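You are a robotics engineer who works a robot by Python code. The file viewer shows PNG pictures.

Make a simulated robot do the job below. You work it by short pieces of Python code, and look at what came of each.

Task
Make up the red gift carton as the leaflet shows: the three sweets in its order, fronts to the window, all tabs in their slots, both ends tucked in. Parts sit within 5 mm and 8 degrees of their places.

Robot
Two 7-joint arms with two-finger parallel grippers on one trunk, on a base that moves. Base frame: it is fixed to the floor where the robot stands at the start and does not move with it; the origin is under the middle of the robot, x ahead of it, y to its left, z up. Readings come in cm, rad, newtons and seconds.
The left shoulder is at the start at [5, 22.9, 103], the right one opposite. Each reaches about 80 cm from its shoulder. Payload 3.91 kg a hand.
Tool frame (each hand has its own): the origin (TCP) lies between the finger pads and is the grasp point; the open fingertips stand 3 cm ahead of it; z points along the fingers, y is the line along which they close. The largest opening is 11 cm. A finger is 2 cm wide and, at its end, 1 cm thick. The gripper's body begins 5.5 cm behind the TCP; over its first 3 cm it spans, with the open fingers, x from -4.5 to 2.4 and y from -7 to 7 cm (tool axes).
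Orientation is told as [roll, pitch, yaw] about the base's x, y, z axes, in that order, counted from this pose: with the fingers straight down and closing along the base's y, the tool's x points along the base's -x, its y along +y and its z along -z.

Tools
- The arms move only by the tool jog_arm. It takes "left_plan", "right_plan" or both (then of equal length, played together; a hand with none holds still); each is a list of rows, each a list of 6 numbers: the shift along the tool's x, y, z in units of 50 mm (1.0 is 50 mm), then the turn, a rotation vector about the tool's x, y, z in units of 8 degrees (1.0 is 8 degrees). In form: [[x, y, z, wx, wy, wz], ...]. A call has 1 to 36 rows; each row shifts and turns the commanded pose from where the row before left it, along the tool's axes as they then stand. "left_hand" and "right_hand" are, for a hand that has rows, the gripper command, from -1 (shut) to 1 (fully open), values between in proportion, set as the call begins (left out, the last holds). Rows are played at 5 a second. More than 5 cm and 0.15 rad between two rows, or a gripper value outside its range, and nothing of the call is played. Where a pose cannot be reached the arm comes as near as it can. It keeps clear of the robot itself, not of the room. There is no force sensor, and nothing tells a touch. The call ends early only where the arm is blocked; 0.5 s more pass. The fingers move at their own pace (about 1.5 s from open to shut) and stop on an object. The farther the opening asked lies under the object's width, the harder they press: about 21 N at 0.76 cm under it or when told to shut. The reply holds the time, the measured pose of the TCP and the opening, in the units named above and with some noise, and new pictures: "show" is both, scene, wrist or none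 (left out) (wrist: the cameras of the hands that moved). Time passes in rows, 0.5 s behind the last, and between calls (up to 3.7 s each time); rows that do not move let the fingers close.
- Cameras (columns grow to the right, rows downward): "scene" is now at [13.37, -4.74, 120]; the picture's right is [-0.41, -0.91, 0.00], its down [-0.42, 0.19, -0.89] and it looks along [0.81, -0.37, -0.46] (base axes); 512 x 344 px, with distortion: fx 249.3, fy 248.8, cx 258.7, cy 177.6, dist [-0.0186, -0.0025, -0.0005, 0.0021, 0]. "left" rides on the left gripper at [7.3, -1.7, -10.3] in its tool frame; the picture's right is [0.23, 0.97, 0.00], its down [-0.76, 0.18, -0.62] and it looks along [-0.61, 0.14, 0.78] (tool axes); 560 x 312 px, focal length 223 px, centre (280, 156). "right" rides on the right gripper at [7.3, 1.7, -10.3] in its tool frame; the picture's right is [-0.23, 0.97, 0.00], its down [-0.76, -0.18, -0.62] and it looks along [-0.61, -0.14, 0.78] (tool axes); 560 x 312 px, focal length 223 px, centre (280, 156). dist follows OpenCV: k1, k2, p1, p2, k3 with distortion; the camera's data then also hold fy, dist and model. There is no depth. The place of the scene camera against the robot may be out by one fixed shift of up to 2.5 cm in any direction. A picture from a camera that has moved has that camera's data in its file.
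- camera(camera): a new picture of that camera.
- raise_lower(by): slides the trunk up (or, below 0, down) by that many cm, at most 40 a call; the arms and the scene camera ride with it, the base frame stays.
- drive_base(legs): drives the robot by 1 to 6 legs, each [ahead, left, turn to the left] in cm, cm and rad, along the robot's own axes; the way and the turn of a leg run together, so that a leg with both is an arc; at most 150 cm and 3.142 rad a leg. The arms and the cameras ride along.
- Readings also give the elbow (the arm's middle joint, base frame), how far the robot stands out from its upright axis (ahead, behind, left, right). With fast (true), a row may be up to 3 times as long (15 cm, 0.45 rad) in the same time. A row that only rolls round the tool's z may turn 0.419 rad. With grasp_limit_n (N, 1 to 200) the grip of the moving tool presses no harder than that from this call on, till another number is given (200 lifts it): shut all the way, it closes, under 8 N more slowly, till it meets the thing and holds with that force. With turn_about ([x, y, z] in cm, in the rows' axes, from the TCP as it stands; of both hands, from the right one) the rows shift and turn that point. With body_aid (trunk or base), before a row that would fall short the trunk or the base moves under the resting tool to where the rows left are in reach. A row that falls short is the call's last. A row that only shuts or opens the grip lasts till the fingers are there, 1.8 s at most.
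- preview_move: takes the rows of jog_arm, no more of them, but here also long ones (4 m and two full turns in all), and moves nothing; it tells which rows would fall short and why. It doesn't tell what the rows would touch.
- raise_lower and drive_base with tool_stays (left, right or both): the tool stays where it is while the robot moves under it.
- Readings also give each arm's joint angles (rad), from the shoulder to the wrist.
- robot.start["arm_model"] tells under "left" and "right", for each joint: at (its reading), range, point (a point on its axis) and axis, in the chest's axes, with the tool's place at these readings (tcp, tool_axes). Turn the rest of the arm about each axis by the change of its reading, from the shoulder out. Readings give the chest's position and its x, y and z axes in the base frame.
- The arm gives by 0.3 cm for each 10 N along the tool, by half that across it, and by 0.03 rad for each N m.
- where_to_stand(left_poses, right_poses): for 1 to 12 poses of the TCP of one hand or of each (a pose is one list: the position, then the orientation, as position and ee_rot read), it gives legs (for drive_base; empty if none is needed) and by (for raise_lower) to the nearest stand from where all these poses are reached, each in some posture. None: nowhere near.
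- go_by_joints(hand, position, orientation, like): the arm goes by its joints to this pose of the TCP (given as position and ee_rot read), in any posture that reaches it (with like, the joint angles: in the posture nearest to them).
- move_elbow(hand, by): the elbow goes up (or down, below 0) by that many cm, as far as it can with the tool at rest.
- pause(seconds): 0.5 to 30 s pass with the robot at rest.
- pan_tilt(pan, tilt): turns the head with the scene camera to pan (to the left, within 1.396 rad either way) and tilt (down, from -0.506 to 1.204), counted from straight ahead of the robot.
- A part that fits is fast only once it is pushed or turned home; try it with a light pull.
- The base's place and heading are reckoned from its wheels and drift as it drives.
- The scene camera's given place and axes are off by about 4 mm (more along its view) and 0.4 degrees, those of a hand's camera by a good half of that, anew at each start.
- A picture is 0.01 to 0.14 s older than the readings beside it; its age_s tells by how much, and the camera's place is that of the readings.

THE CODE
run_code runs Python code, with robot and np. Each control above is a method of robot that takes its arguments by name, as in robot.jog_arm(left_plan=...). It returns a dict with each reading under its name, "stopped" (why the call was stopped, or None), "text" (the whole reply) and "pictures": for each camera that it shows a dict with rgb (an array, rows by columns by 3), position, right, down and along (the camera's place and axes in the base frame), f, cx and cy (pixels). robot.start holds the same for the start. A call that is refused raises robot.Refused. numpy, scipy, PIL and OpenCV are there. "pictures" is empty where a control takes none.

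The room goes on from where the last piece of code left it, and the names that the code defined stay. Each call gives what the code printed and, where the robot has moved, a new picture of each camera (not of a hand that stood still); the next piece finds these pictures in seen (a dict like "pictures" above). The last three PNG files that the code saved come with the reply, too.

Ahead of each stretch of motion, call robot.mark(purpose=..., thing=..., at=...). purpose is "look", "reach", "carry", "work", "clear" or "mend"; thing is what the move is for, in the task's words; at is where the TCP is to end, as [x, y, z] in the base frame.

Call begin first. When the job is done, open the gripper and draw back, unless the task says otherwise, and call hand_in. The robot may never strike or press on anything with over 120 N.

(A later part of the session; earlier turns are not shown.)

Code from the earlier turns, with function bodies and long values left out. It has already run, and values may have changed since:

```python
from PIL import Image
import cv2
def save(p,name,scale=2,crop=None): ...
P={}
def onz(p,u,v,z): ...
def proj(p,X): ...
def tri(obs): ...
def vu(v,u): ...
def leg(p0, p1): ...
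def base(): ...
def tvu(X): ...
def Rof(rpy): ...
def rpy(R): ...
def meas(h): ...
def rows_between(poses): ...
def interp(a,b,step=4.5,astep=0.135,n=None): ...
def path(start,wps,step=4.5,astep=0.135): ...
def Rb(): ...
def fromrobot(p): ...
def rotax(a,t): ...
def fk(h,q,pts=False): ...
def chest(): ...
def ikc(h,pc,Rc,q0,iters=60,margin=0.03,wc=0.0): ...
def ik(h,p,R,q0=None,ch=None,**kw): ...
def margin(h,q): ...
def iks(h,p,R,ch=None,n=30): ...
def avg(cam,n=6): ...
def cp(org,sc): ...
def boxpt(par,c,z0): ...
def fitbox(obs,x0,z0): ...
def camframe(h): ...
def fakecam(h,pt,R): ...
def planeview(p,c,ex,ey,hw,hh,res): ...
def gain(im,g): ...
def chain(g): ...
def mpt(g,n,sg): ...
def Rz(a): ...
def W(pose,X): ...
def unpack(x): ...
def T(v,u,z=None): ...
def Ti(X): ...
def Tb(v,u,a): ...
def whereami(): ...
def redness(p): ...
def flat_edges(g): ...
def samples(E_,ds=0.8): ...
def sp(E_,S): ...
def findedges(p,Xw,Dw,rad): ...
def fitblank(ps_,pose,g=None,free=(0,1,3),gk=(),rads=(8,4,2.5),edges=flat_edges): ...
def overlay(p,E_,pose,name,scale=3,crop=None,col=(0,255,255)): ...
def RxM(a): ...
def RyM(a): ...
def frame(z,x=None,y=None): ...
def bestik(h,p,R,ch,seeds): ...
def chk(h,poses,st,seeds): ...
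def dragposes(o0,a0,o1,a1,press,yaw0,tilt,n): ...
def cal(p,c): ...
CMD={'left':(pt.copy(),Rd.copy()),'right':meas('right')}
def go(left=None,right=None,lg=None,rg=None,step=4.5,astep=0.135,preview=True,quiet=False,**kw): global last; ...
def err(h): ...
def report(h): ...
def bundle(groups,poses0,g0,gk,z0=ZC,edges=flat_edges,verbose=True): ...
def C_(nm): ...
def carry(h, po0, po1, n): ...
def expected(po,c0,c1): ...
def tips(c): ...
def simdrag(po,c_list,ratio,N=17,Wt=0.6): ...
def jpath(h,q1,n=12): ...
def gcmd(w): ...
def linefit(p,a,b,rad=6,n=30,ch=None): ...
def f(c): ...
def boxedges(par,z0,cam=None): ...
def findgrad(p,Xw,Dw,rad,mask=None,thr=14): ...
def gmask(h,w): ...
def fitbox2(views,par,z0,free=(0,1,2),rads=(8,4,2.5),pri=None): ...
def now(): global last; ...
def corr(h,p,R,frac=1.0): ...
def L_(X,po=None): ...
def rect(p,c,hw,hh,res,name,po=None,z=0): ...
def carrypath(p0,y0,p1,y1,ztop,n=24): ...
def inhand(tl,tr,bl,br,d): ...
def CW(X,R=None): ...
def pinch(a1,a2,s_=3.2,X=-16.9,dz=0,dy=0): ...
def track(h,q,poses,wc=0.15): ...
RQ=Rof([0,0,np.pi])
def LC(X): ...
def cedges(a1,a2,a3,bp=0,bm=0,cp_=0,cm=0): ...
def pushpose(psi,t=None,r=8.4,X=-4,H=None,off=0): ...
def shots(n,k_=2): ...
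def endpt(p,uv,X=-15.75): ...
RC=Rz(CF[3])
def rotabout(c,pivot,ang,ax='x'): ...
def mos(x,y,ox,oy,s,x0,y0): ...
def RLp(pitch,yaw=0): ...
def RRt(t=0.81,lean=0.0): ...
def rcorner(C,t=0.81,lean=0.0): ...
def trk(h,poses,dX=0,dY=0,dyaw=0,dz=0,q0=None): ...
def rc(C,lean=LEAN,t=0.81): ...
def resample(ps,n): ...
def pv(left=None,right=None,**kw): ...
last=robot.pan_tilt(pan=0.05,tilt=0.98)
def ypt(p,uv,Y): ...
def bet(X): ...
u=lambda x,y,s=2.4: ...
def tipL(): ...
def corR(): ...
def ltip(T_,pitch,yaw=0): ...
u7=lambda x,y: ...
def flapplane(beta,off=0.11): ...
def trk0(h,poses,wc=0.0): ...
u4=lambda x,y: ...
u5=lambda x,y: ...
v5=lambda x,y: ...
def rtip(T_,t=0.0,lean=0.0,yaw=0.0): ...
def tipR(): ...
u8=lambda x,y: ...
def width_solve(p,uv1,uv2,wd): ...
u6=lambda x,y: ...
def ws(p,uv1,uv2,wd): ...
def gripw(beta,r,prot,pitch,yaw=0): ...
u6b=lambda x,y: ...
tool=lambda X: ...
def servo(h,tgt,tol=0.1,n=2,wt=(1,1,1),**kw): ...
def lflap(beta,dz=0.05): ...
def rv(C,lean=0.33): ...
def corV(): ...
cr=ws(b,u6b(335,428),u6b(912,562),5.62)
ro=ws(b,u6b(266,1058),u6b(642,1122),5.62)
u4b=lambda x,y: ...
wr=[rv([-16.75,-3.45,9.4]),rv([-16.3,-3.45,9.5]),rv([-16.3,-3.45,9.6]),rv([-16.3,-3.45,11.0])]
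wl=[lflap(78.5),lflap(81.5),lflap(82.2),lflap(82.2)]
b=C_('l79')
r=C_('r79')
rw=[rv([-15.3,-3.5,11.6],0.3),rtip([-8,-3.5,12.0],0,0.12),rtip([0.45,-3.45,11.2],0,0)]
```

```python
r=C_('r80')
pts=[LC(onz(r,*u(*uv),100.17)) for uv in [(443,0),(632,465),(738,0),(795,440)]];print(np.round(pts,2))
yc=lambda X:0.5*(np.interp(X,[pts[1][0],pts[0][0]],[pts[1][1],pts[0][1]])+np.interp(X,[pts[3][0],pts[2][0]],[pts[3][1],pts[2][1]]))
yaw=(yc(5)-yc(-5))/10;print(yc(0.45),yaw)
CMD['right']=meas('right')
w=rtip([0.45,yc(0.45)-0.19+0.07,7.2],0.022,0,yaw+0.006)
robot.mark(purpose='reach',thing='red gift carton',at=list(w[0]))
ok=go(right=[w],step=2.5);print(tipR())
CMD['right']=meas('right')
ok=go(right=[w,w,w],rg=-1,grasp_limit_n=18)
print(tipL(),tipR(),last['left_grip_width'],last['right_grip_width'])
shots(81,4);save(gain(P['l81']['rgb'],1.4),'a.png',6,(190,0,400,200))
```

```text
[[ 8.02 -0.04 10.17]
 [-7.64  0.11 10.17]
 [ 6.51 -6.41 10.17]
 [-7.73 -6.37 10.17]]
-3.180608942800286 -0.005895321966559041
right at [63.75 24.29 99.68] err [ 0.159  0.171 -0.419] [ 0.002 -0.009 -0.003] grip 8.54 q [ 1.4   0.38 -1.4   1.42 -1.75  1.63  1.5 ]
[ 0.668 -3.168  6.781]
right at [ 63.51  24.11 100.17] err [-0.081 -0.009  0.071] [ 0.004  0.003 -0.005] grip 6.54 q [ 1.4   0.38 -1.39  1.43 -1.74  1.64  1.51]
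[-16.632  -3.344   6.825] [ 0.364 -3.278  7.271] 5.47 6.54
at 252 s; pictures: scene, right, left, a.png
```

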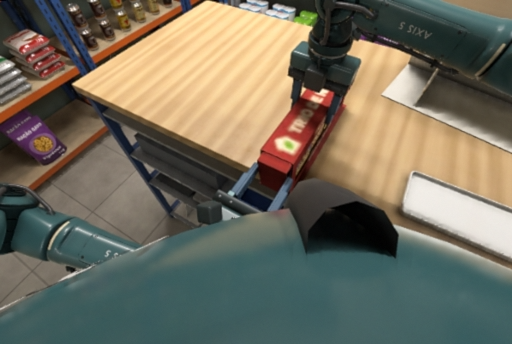

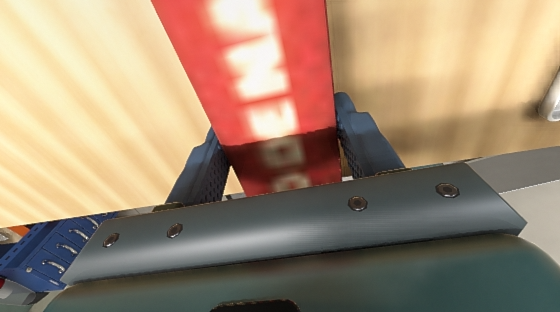

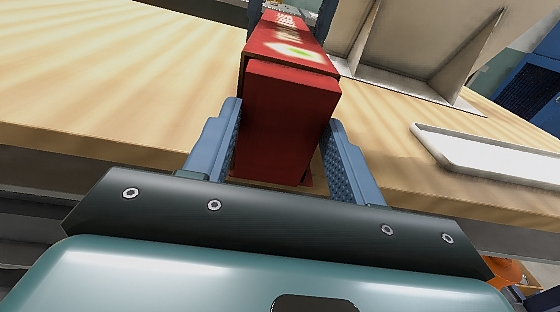

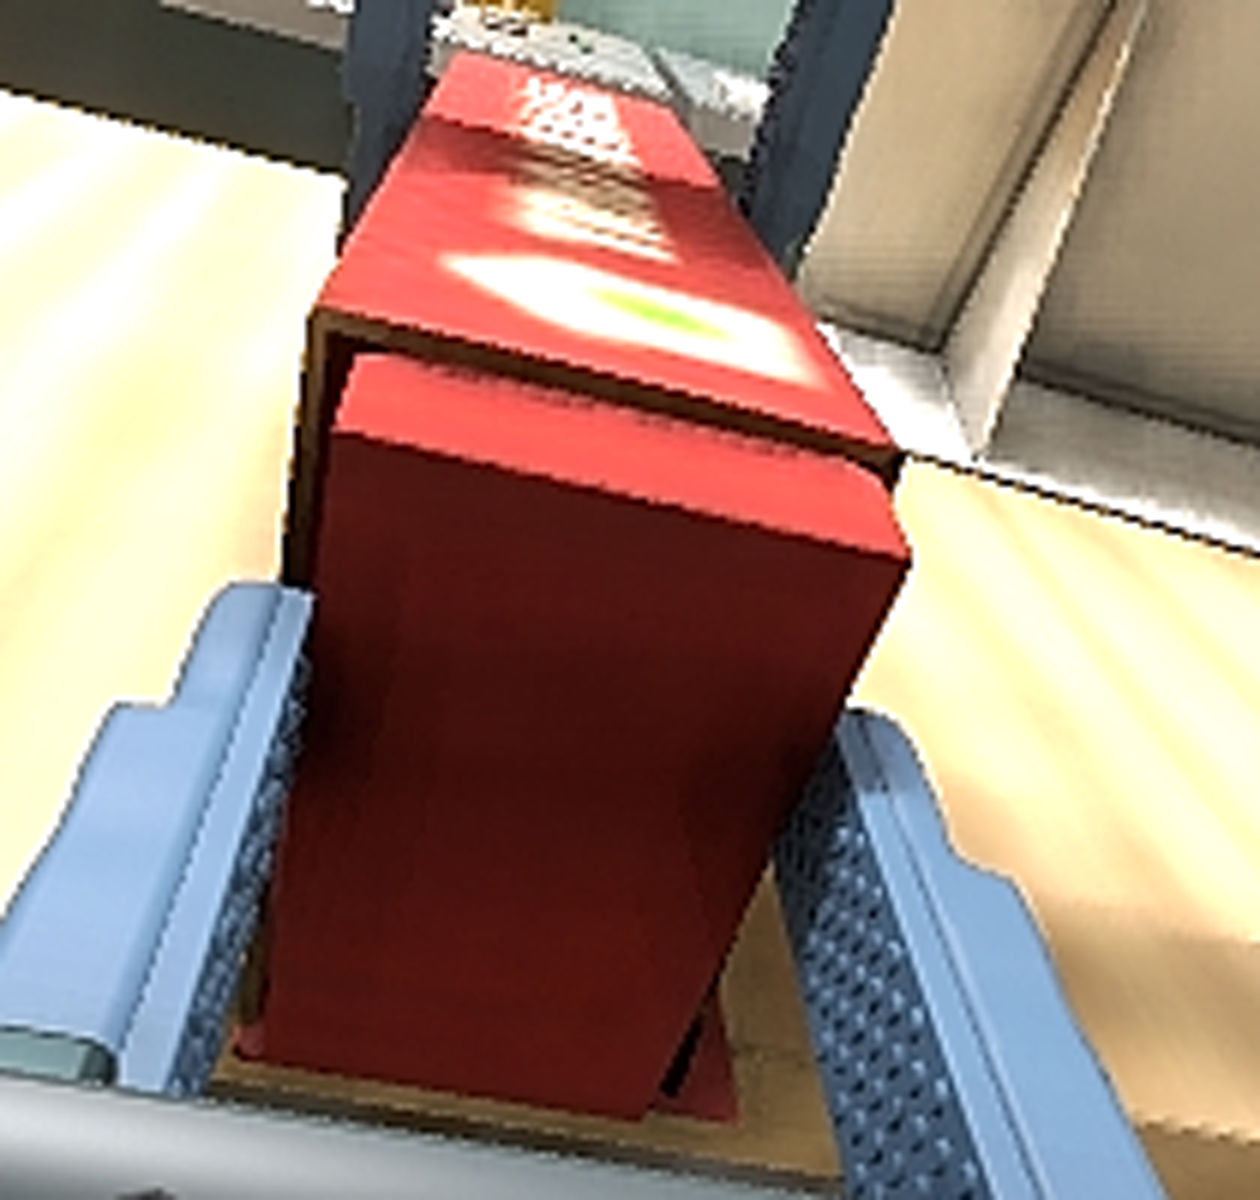

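```python
LG=meas('left');CMD['left']=LG;B0=80.4;HX=-15.55;HZ=0.35
wl=[lflap(a,-0.03) for a in(83,85.5,88,90,90.8)]
wl=[(p_+RC@[0,0.06,0],R_) for p_,R_ in wl]
robot.mark(purpose='work',thing='press the near end flap home',at=list(wl[-1][0]))
ok=go(left=wl)
print(tipL(),tipR(),last['left_grip_width'],last['right_grip_width'])
shots(82,4);save(gain(P['l82']['rgb'],1.4),'a.png',6,(190,0,400,200));save(gain(P['s82']['rgb'],1.3),'b.png',10,(230,115,330,215))
```

```text
left at [45.1  19.95 97.16] err [-0.157 -0.222 -0.213] [-0.    -0.007 -0.002] grip 5.47 q [ 0.83  0.61 -1.84  2.32 -0.76 -1.34 -1.57]
[-15.643  -3.474   6.69 ] [ 0.584 -3.384  7.181] 5.47 6.52
at 254 s; pictures: scene, left, a.png, b.png
```

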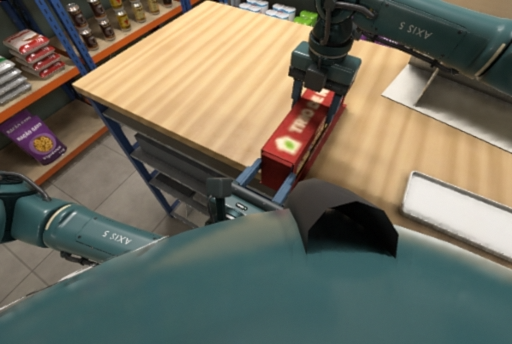

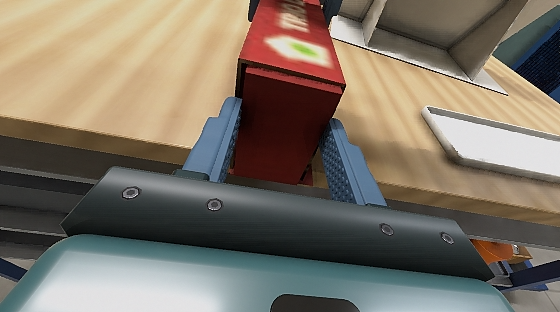

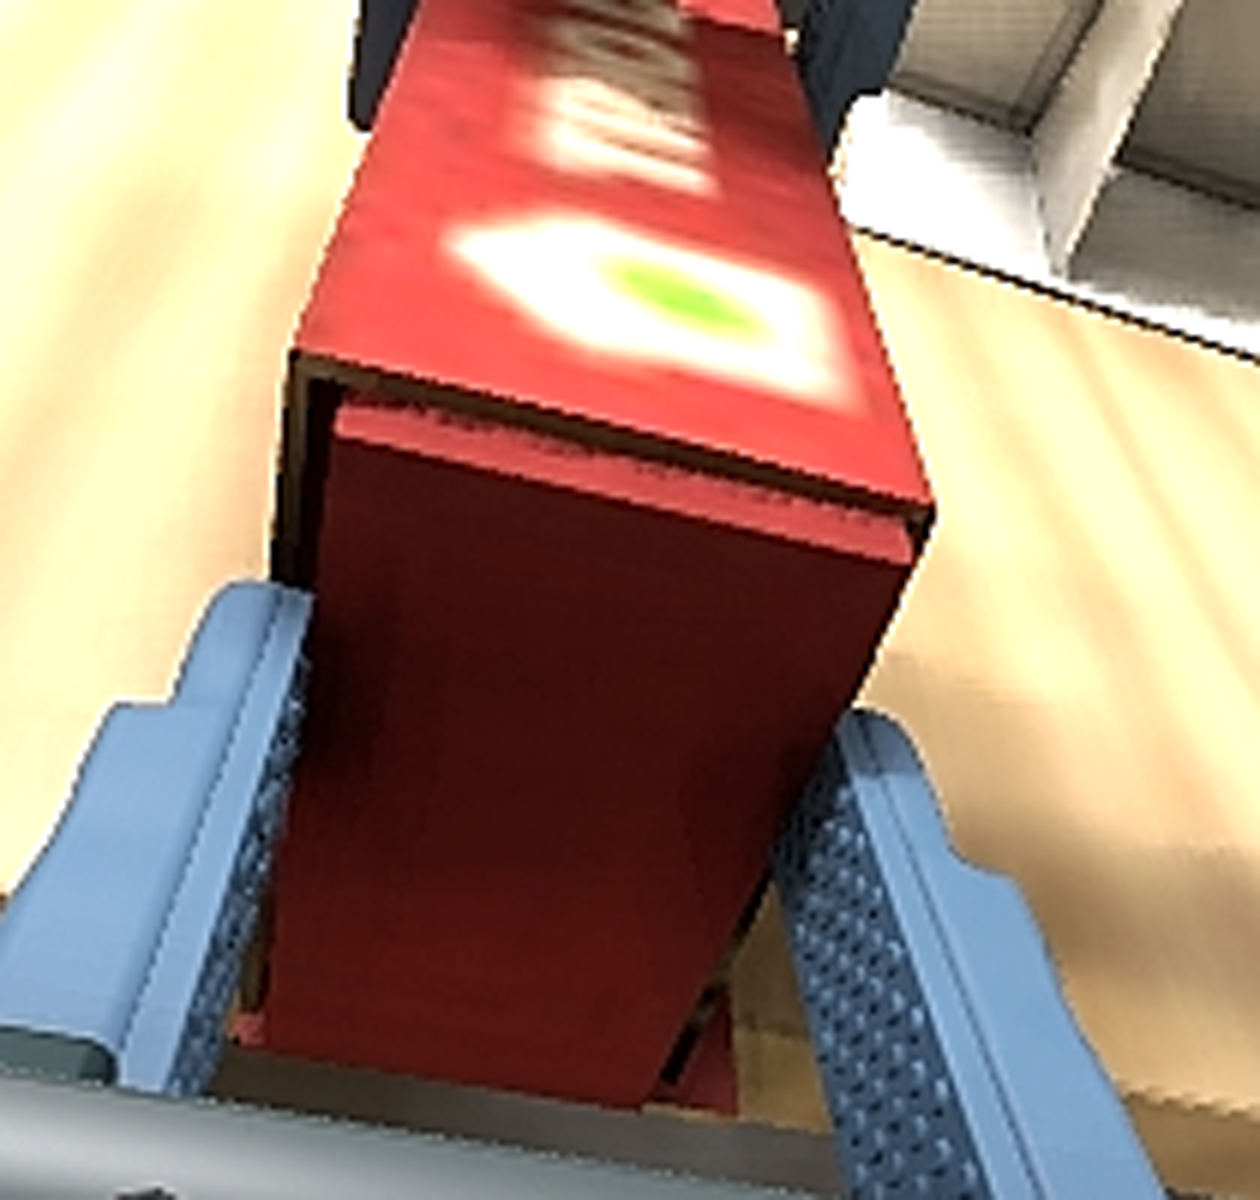

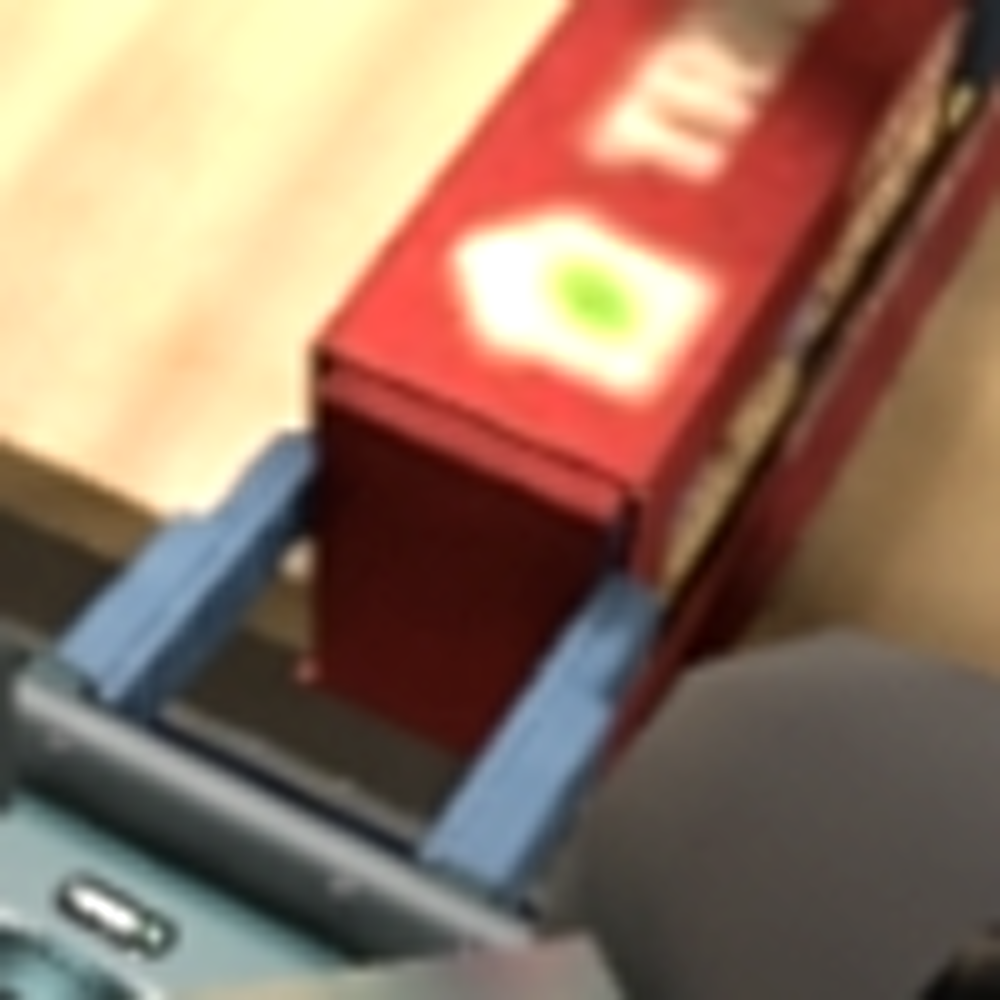

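```python
def endstate(nm,tb,tf,cb,cf,rb,rf,f=None):
    f=f or u6b;b=C_(nm)
    t=np.mean(ws(b,f(*tb),f(*tf),6.4),0);c=np.mean(ws(b,f(*cb),f(*cf),5.62),0);ro=np.mean(ws(b,f(*rb),f(*rf),5.62),0)
    c2=np.mean([LC(onz(b,*f(*q),90+t[2]-0.33)) for q in(cb,cf)],0)
    print(nm,'top',t.round(2),'crease',c.round(2),'(by height',c2.round(2),') root',ro.round(2))
endstate('l82',(291,351),(937,512),(333,433),(913,568),(268,1045),(643,1112))
endstate('l81',(309,310),(905,453),(333,428),(911,561),(266,1058),(642,1122))
s=C_('s82');u10=lambda x,y:mos(x,y,0,0,10,230,115)
for nm,uv,Z in [('tb',(312,348),10.2),('tf',(642,492),10.2),('cb',(322,402),9.87),('cf',(603,527),9.87)]: print(nm,LC(onz(s,*u10(*uv),90+Z)))
```

```text
l82 top [-15.08  -3.5   10.28] crease [-15.8   -3.64  10.  ] (by height [-15.71  -3.65   9.95] ) root [-15.6   -3.72   0.36]
l81 top [-15.19  -3.42  10.51] crease [-17.24  -3.58  10.08] (by height [-17.54  -3.53  10.18] ) root [-15.58  -3.65   0.48]
tb [-15.257  -0.507  10.2  ]
tf [-15.249  -6.889  10.2  ]
cb [-15.996  -1.13    9.87 ]
cf [-16.     -6.564   9.87 ]
at 254 s; pictures: none, as the robot has not moved
```

```python
CMD['left']=meas('left');LH=CMD['left']
w=(LH[0]+RC@[0.33,0.08,0.03],LH[1])
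robot.mark(purpose='work',thing='press the near end flap home',at=list(w[0]))
ok=go(left=[w]);print(tipL(),tipR(),last['left_grip_width'],last['right_grip_width'])
shots(83,4);save(gain(P['l83']['rgb'],1.4),'a.png',6,(190,0,400,200));save(gain(P['s83']['rgb'],1.3),'b.png',10,(230,115,330,215))
```

```text
left at [45.34 20.05 97.25] err [-0.065 -0.049  0.06 ] [-0.    -0.    -0.005] grip 5.47 q [ 0.83  0.61 -1.84  2.31 -0.75 -1.33 -1.57]
[-15.387  -3.442   6.78 ] [ 0.797 -3.32   7.271] 5.47 6.52
at 254 s; pictures: scene, a.png, b.png
```

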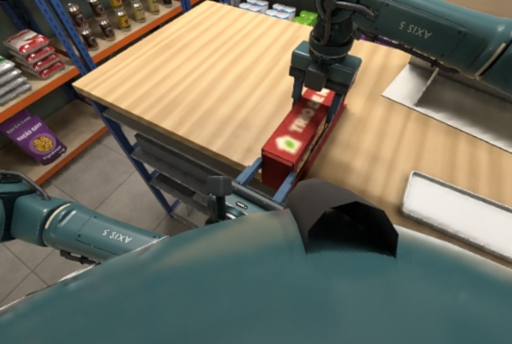

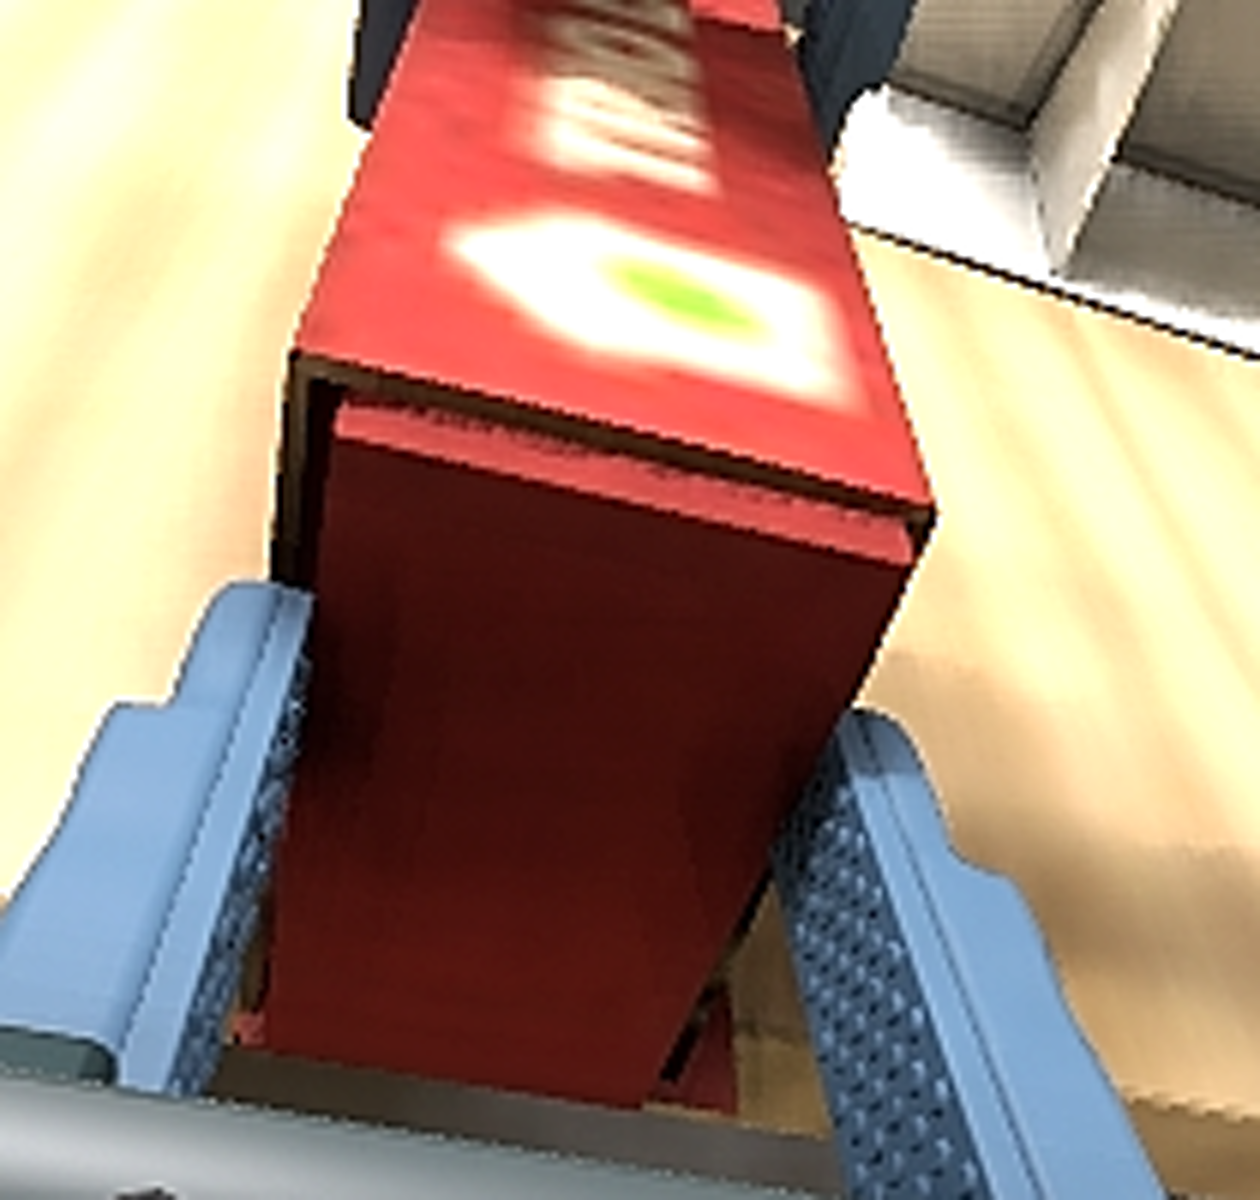

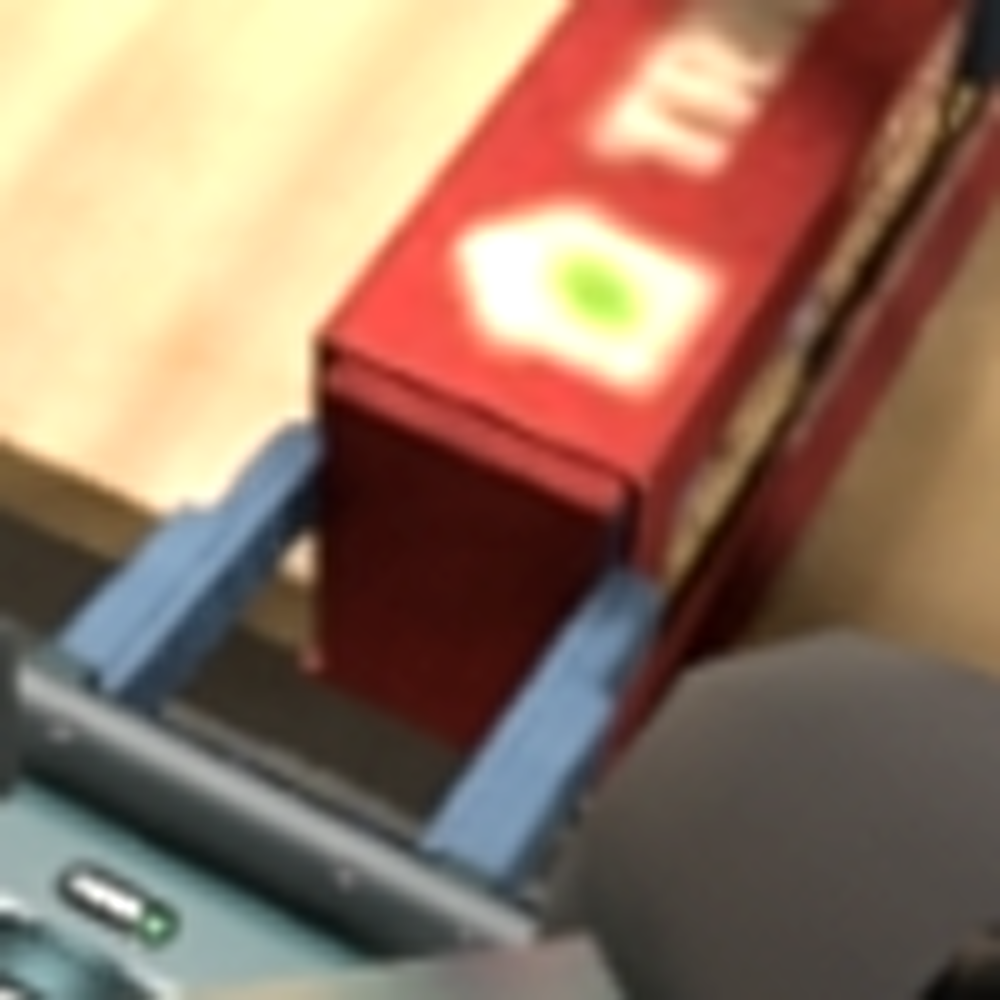

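```python
CMD['left']=meas('left')
w=(CMD['left'][0]+RC@[-0.7,0,-0.03],CMD['left'][1])
robot.mark(purpose='work',thing='light pull on the near end flap',at=list(w[0]))
ok=go(left=[w]);print(tipL(),tipR(),last['left_grip_width'],last['right_grip_width'])
shots(84,4);save(gain(P['l84']['rgb'],1.4),'a.png',6,(190,0,400,200))
```

```text
left at [45.16 20.19 97.35] err [0.504 0.29  0.13 ] [-0.     0.001  0.   ] grip 5.47 q [ 0.84  0.61 -1.86  2.32 -0.76 -1.34 -1.56]
[-15.533  -3.267   6.877] [ 0.534 -3.309  7.351] 5.47 6.51
at 255 s; pictures: scene, a.png
```

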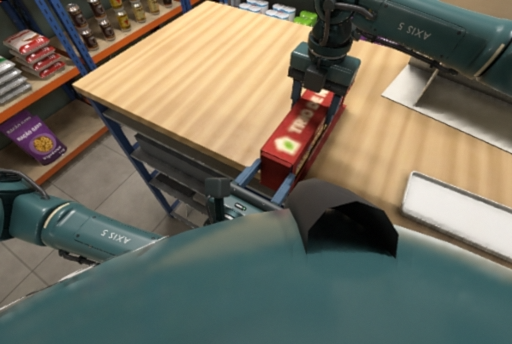

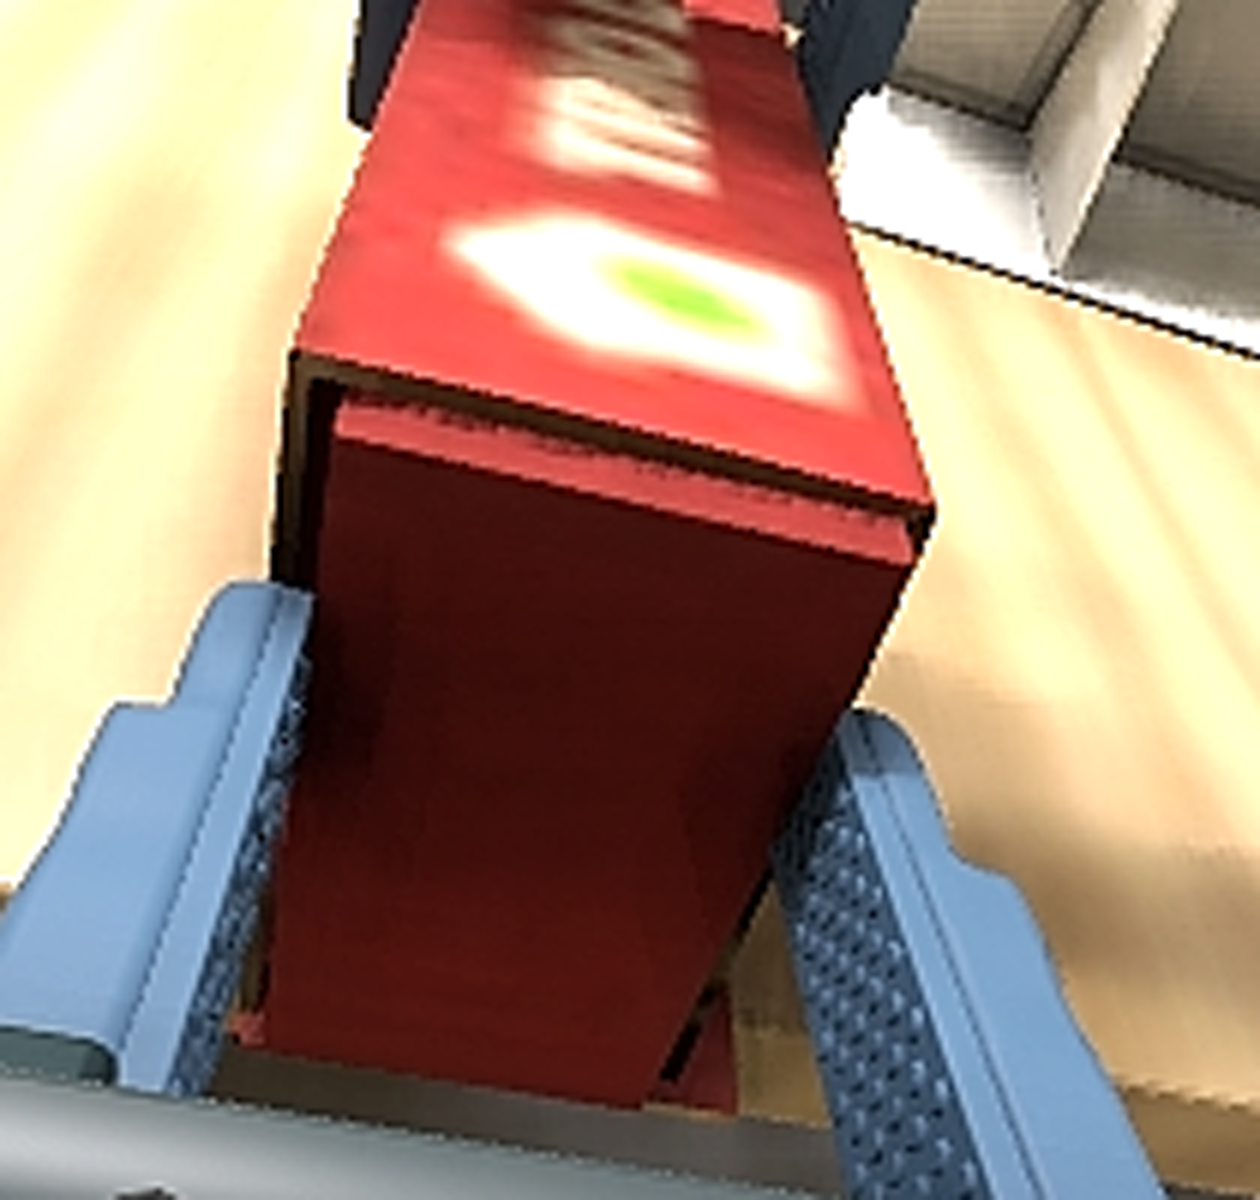

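```python
w=(CMD['left'][0]+RC@[-0.35,0,-0.05],CMD['left'][1])
robot.mark(purpose='work',thing='light pull on the near end flap',at=list(w[0]))
ok=go(left=[w]);print(tipL(),tipR(),last['left_grip_width'],last['right_grip_width'])
shots(85,4);save(gain(P['l85']['rgb'],1.4),'a.png',6,(190,0,400,200))
```

```text
left at [44.96 19.98 97.19] err [0.646 0.155 0.02 ] [ 0.    -0.001  0.001] grip 5.47 q [ 0.84  0.61 -1.86  2.32 -0.77 -1.35 -1.56]
[-15.773  -3.426   6.723] [ 0.242 -3.358  7.191] 5.47 6.51
at 256 s; pictures: scene, a.png
```

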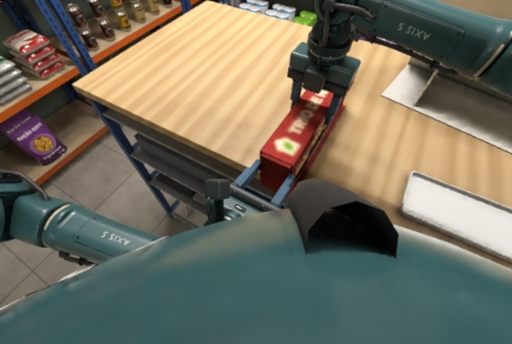

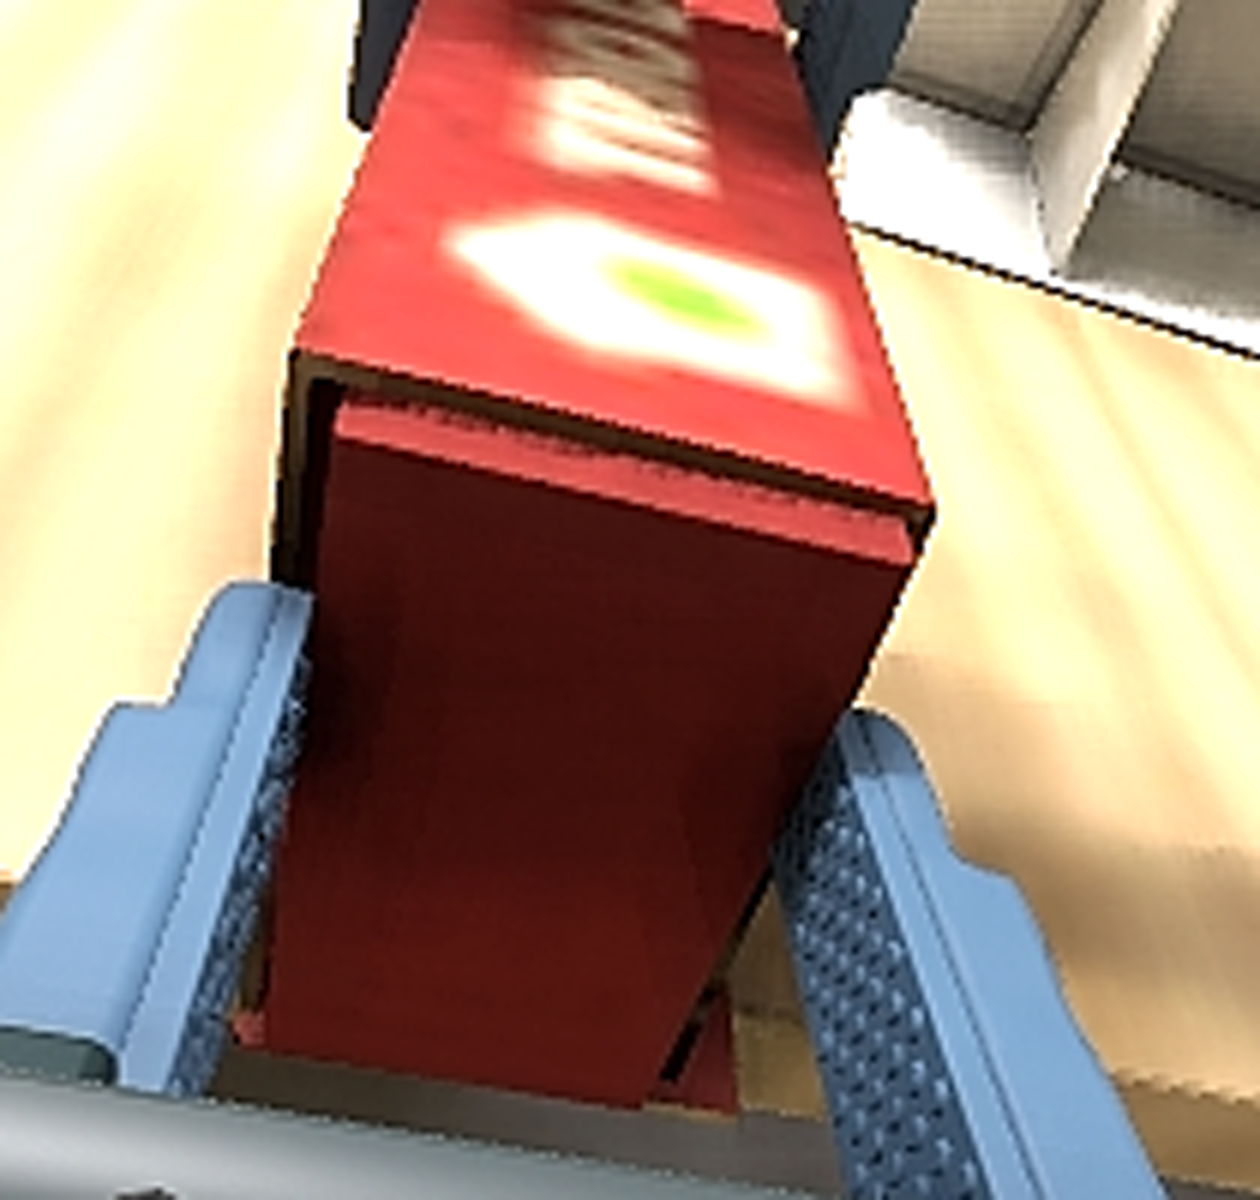

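```python
CMD['left']=meas('left');c0=CMD['left']
lw=[(c0[0]+RC@[0.3,0,0],c0[1]),(c0[0]+RC@[0.3,0,0],c0[1]),ltip([-18.6,-3.0,7.2],0.12,-0.03)]
robot.mark(purpose='clear',thing='near end flap',at=list(lw[-1][0]))
ok=go(left=lw,lg=gcmd(8.2));print(tipL(),tipR(),last['left_grip_width'],last['right_grip_width'])
shots(86,4);save(gain(P['l86']['rgb'],1.4),'a.png',6,(190,0,400,200));save(P['r86'],'b.png',2.4)
```

```text
left at [42.21 19.98 97.46] err [ 0.134  0.12  -0.087] [-0.006  0.014  0.009] grip 8.19 q [ 0.8   0.68 -1.91  2.38 -0.88 -1.34 -1.54]
[-18.448  -2.887   7.07 ] [ 0.374 -3.36   7.241] 8.19 6.51
at 257 s; pictures: scene, left, a.png, b.png
```

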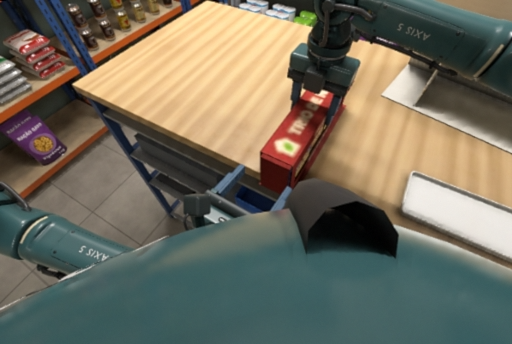

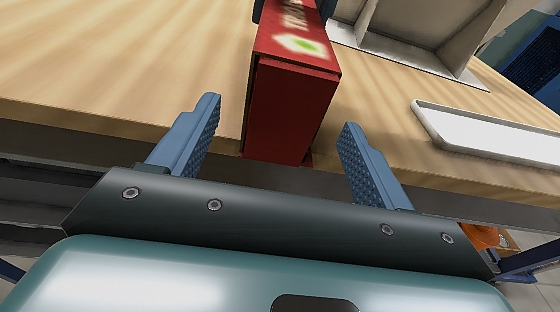

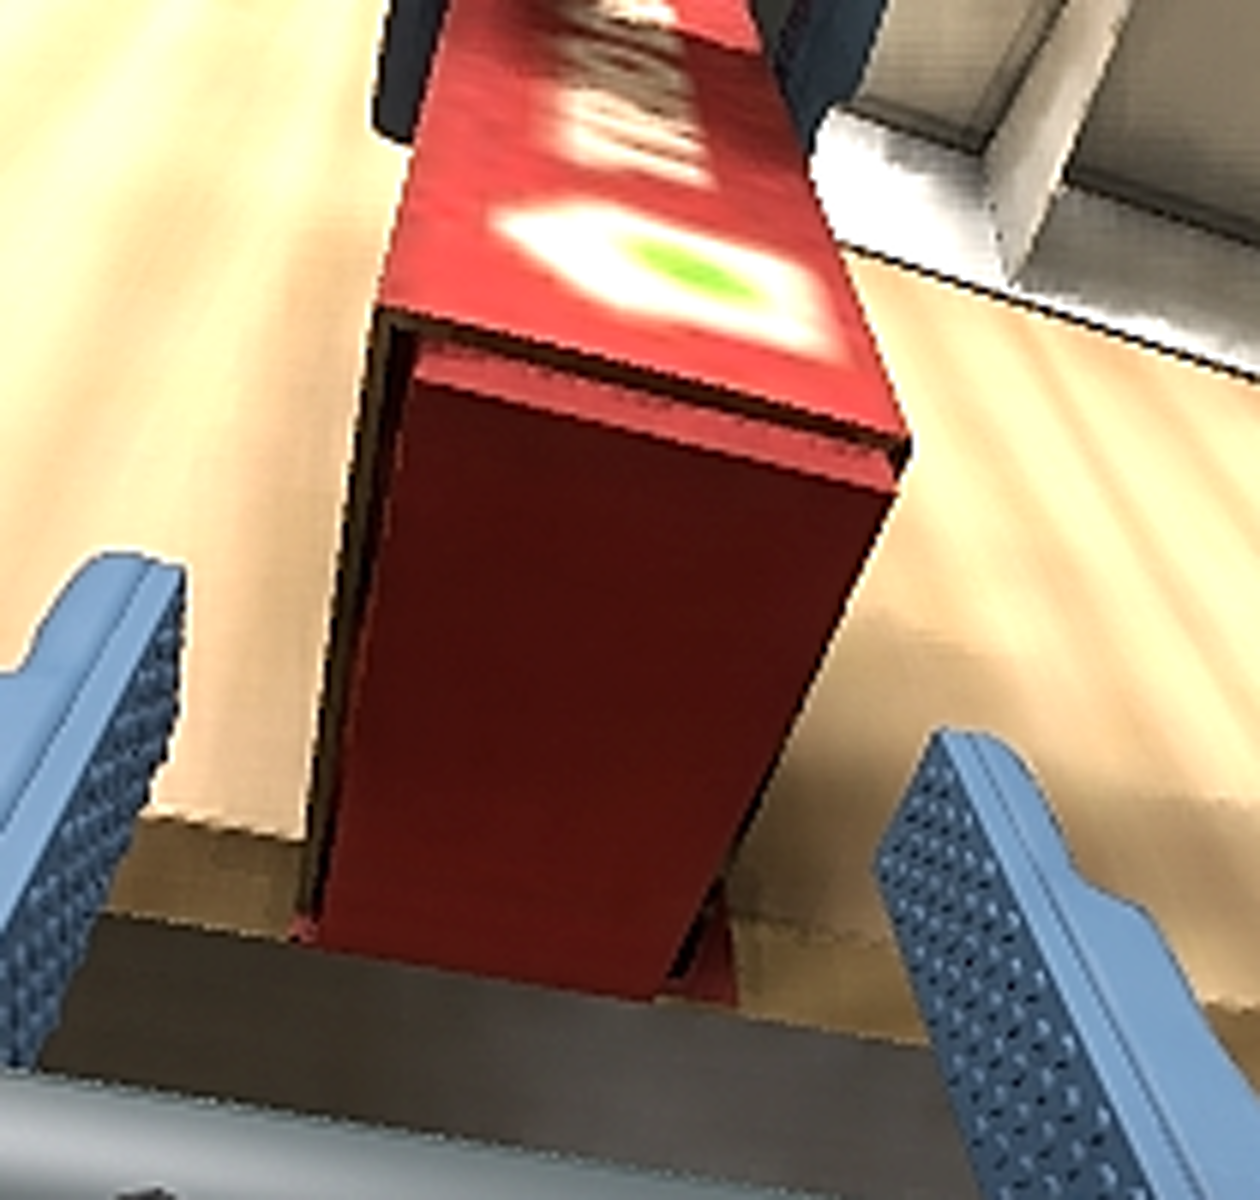

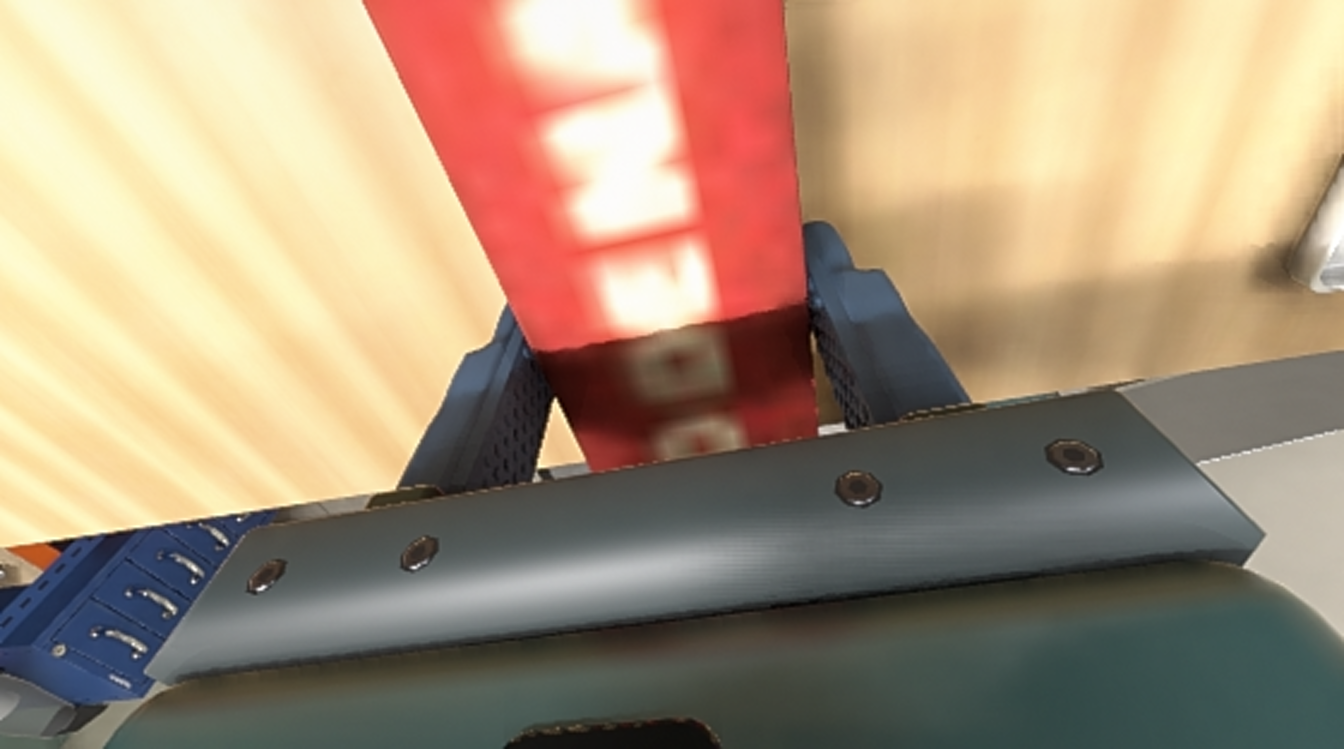

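```python
endstate('l86',(377,306),(913,438),(412,376),(897,495),(320,945),(655,1002))
CMD['right']=meas('right');CMD['left']=meas('left');t0=tipR();DX=3.6
st=np.array([0.03,0.07,0.11]+[0.1345]*20+[0.11,0.07,0.03]);st*=np.pi/st.sum();ys=np.cumsum(st);print(st.max(),len(st))
turn=[rtip(t0+[0,0,0.45],0.012)]
for y_ in ys:
    f_=y_/np.pi;turn.append(rtip([t0[0]+(DX-t0[0])*min(1,f_*1.3),t0[1]+(-3.5-t0[1])*f_,t0[2]+0.9],0,0,y_))
turn.append(rtip([DX,-3.5,t0[2]+0.3],0,0,np.pi));turn.append(rtip([DX,-3.5,t0[2]-0.05],0,0,np.pi))
lw=[CW([-22.0,1.5,7.5],RLp(0.1,-0.12)),CW([-25.5+DX,6.5,7.5],RLp(0.1,-0.2))]
pv(left=lw,right=turn,astep=0.145)
RQ2=Rz(np.pi)@RQ
def rc2(C,lean=0.0,t=0.81,dx=DX):
    R=RyM(lean)@RxM(t)@RQ2;k=np.clip(t/0.5,0,1)
    return CW(np.array(C)+[dx,0,0]-R@[-1,-k,2.9],R)
nxt=[rtip([DX,-3.5,12],0,0,np.pi),rc2([-10,-9,9],0,0.4),rc2([-23.8,-9.4,-1.0]),rc2([-24.3,-9,-2.8]),rc2([-24.6,-5.6,-4.3]),rc2([-24.5,-5.6,0]),rc2([-23.3,-5.3,3.5],0.15),rc2([-20.75,-3.9,10.4],0.33),rc2([-17.5,-3.5,9.2],0.33,0.5),rc2([-16.3,-3.5,9.5],0.33,0.3)]
big=[turn[0],turn[8],turn[15],turn[22],turn[-1]]+nxt
pl_=[CMD['right']]+big;pll=[CMD['left']]+lw+[lw[-1]]*(len(big)-2)
print(robot.preview_move(right_plan=rows_between(pl_),left_plan=rows_between(pll))['text'])
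trk0('right',big)
```

```text
l86 top [-15.18  -3.44   9.97] crease [-16.17  -3.56   9.72] (by height [-15.99  -3.58   9.64] ) root [-15.74  -3.58   0.08]
0.1358663060796872 26
29 every row is in reach
every row is in reach
   [ 0.4 -3.4 10.6] [ 1.41  0.37 -1.39  1.42 -1.74  1.65  1.51] e 0.00 elb [ -3.5 -33.3  27.2] wr [ 0.4 -3.6 29.6]
   [ 1.6 -3.4 11. ] [ 1.45  0.36 -1.43  1.37 -1.71  1.64  0.58] e 0.00 elb [ -3.5 -33.   28.2] wr [ 1.6 -3.4 30. ]
   [ 2.8 -3.4 11. ] [ 1.47  0.36 -1.46  1.32 -1.68  1.62 -0.42] e 0.00 elb [ -3.4 -32.8  28.8] wr [ 2.8 -3.4 30. ]
   [ 3.6 -3.5 11. ] [ 1.49  0.35 -1.49  1.29 -1.66  1.6  -1.39] e 0.00 elb [ -3.4 -32.7  29.3] wr [ 3.6 -3.5 30. ]
   [ 3.6 -3.5 10.1] [ 1.48  0.35 -1.5   1.29 -1.67  1.58 -1.74] e 0.00 elb [ -3.4 -32.7  29. ] wr [ 3.6 -3.5 29.1]
   [ 3.6 -3.5 14.9] [ 1.55  0.35 -1.46  1.29 -1.62  1.66 -1.74] e 0.03 elb [ -3.3 -32.7  31.3] wr [ 3.6 -3.5 33.9]
   [-7.4 -9.4 12. ] [ 1.34  0.8  -1.38  2.09 -1.77  1.27 -1.39] e 0.00 elb [ -4.3 -46.6  26.8] wr [ -7.4 -16.8  29.5]
   [-21.2 -10.8   1.7] [ 0.77  0.92 -1.53  2.42 -2.75  0.82 -0.99] e 0.00 elb [-10.5 -52.6  17. ] wr [-21.2 -24.6  14.8]
   [-21.7 -10.4  -0.1] [ 0.73  0.88 -1.55  2.38 -2.81  0.8  -0.98] e 0.00 elb [-11.  -52.1  15.8] wr [-21.7 -24.2  13. ]
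   [-22.   -7.   -1.6] [ 0.72  0.75 -1.55  2.28 -2.82  0.83 -0.97] e 0.00 elb [-10.7 -48.6  13.6] wr [-22.  -20.8  11.5]
   [-21.9  -7.    2.7] [ 0.81  0.76 -1.51  2.38 -2.72  0.93 -0.96] e 0.00 elb [ -9.4 -48.1  15.2] wr [-21.9 -20.8  15.8]
   [-20.3  -6.7   6.3] [ 0.94  0.81 -1.45  2.37 -2.38  0.85 -1.  ] e 0.00 elb [ -7.7 -48.6  18.4] wr [-18.3 -20.5  19.3]
   [-17.2  -5.3  13.3] [ 1.15  0.83 -1.34  2.28 -1.86  0.82 -1.12] e 0.00 elb [ -5.7 -48.1  22.8] wr [-13.  -19.1  25.7]
   [-13.9  -4.   12.4] [ 1.3   0.67 -1.38  2.01 -1.56  1.12 -1.3 ] e 0.00 elb [ -3.8 -42.7  25.3] wr [ -8.5 -13.1  28.2]
   [-12.7  -3.8  12.6] [ 1.39  0.56 -1.41  1.86 -1.44  1.31 -1.35] e 0.00 elb [ -3.2 -39.1  27. ] wr [-6.8 -9.4 29.8]
at 257 s; pictures: scene
```

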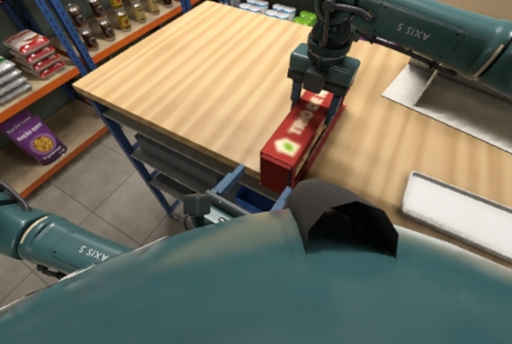

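```python
from scipy.ndimage import map_coordinates
def profile(p,Z,Xs,Ys):
    Xg,Yg=np.meshgrid(Xs,Ys);pts=np.array([CW([x,y,Z]) for x,y in zip(Xg.ravel(),Yg.ravel())]);uv=proj(p,pts)
    return map_coordinates(p['rgb'][...,0].astype(float),[uv[:,1],uv[:,0]],order=1).reshape(Xg.shape).mean(0)
P['s86']=avg('scene',10);P['l86']=avg('left',10)
Xs=np.arange(-17.5,-14,0.02);Ys=np.arange(-5.5,-1.8,0.1)
im=np.full((900,1400,3),255,np.uint8)
for i,(nm,Z) in enumerate([('s82',10.1),('s85',10.1),('s86',10.1),('l82',10.2),('l85',10.2),('l86',10.0)]):
    pr=profile(C_(nm),Z,Xs,Ys);col=[(255,0,0),(0,160,0),(0,0,255)][i%3]
    cv2.polylines(im,[np.c_[(Xs+17.5)*400,440+450*(i//3)-pr*1.7].astype(np.int32)],False,col,2)
    g=np.gradient(pr);from scipy.signal import find_peaks
    pk=find_peaks(np.abs(g),height=np.abs(g).max()*0.25,distance=6)[0];print(nm,[(round(Xs[k_],2),round(g[k_],1)) for k_ in pk])
for x in np.arange(-17.5,-14,0.5): cv2.line(im,(int((x+17.5)*400),0),(int((x+17.5)*400),900),(200,200,200),1)
Image.fromarray(im).save('a.png')
Image.fromarray(np.hstack([cv2.resize(gain(P[nm]['rgb'][135:200,250:305],1.3),None,fx=12,fy=12,interpolation=cv2.INTER_CUBIC) for nm in('s85','s86')])).save('b.png')
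```

```text
s82 [(np.float64(-16.04), np.float64(4.4)), (np.float64(-15.38), np.float64(-1.4)), (np.float64(-15.02), np.float64(3.5))]
s85 [(np.float64(-16.32), np.float64(4.4)), (np.float64(-15.66), np.float64(-1.4)), (np.float64(-15.3), np.float64(3.5))]
s86 [(np.float64(-16.56), np.float64(4.2)), (np.float64(-15.78), np.float64(-1.6)), (np.float64(-15.44), np.float64(3.6))]
l82 [(np.float64(-16.16), np.float64(14.6)), (np.float64(-15.36), np.float64(-8.7)), (np.float64(-14.76), np.float64(17.0))]
l85 [(np.float64(-16.88), np.float64(15.8)), (np.float64(-16.08), np.float64(-9.4)), (np.float64(-15.52), np.float64(17.0))]
l86 [(np.float64(-16.78), np.float64(11.3)), (np.float64(-15.8), np.float64(-9.4)), (np.float64(-15.12), np.float64(12.3))]
at 257 s; pictures: a.png, b.png
```

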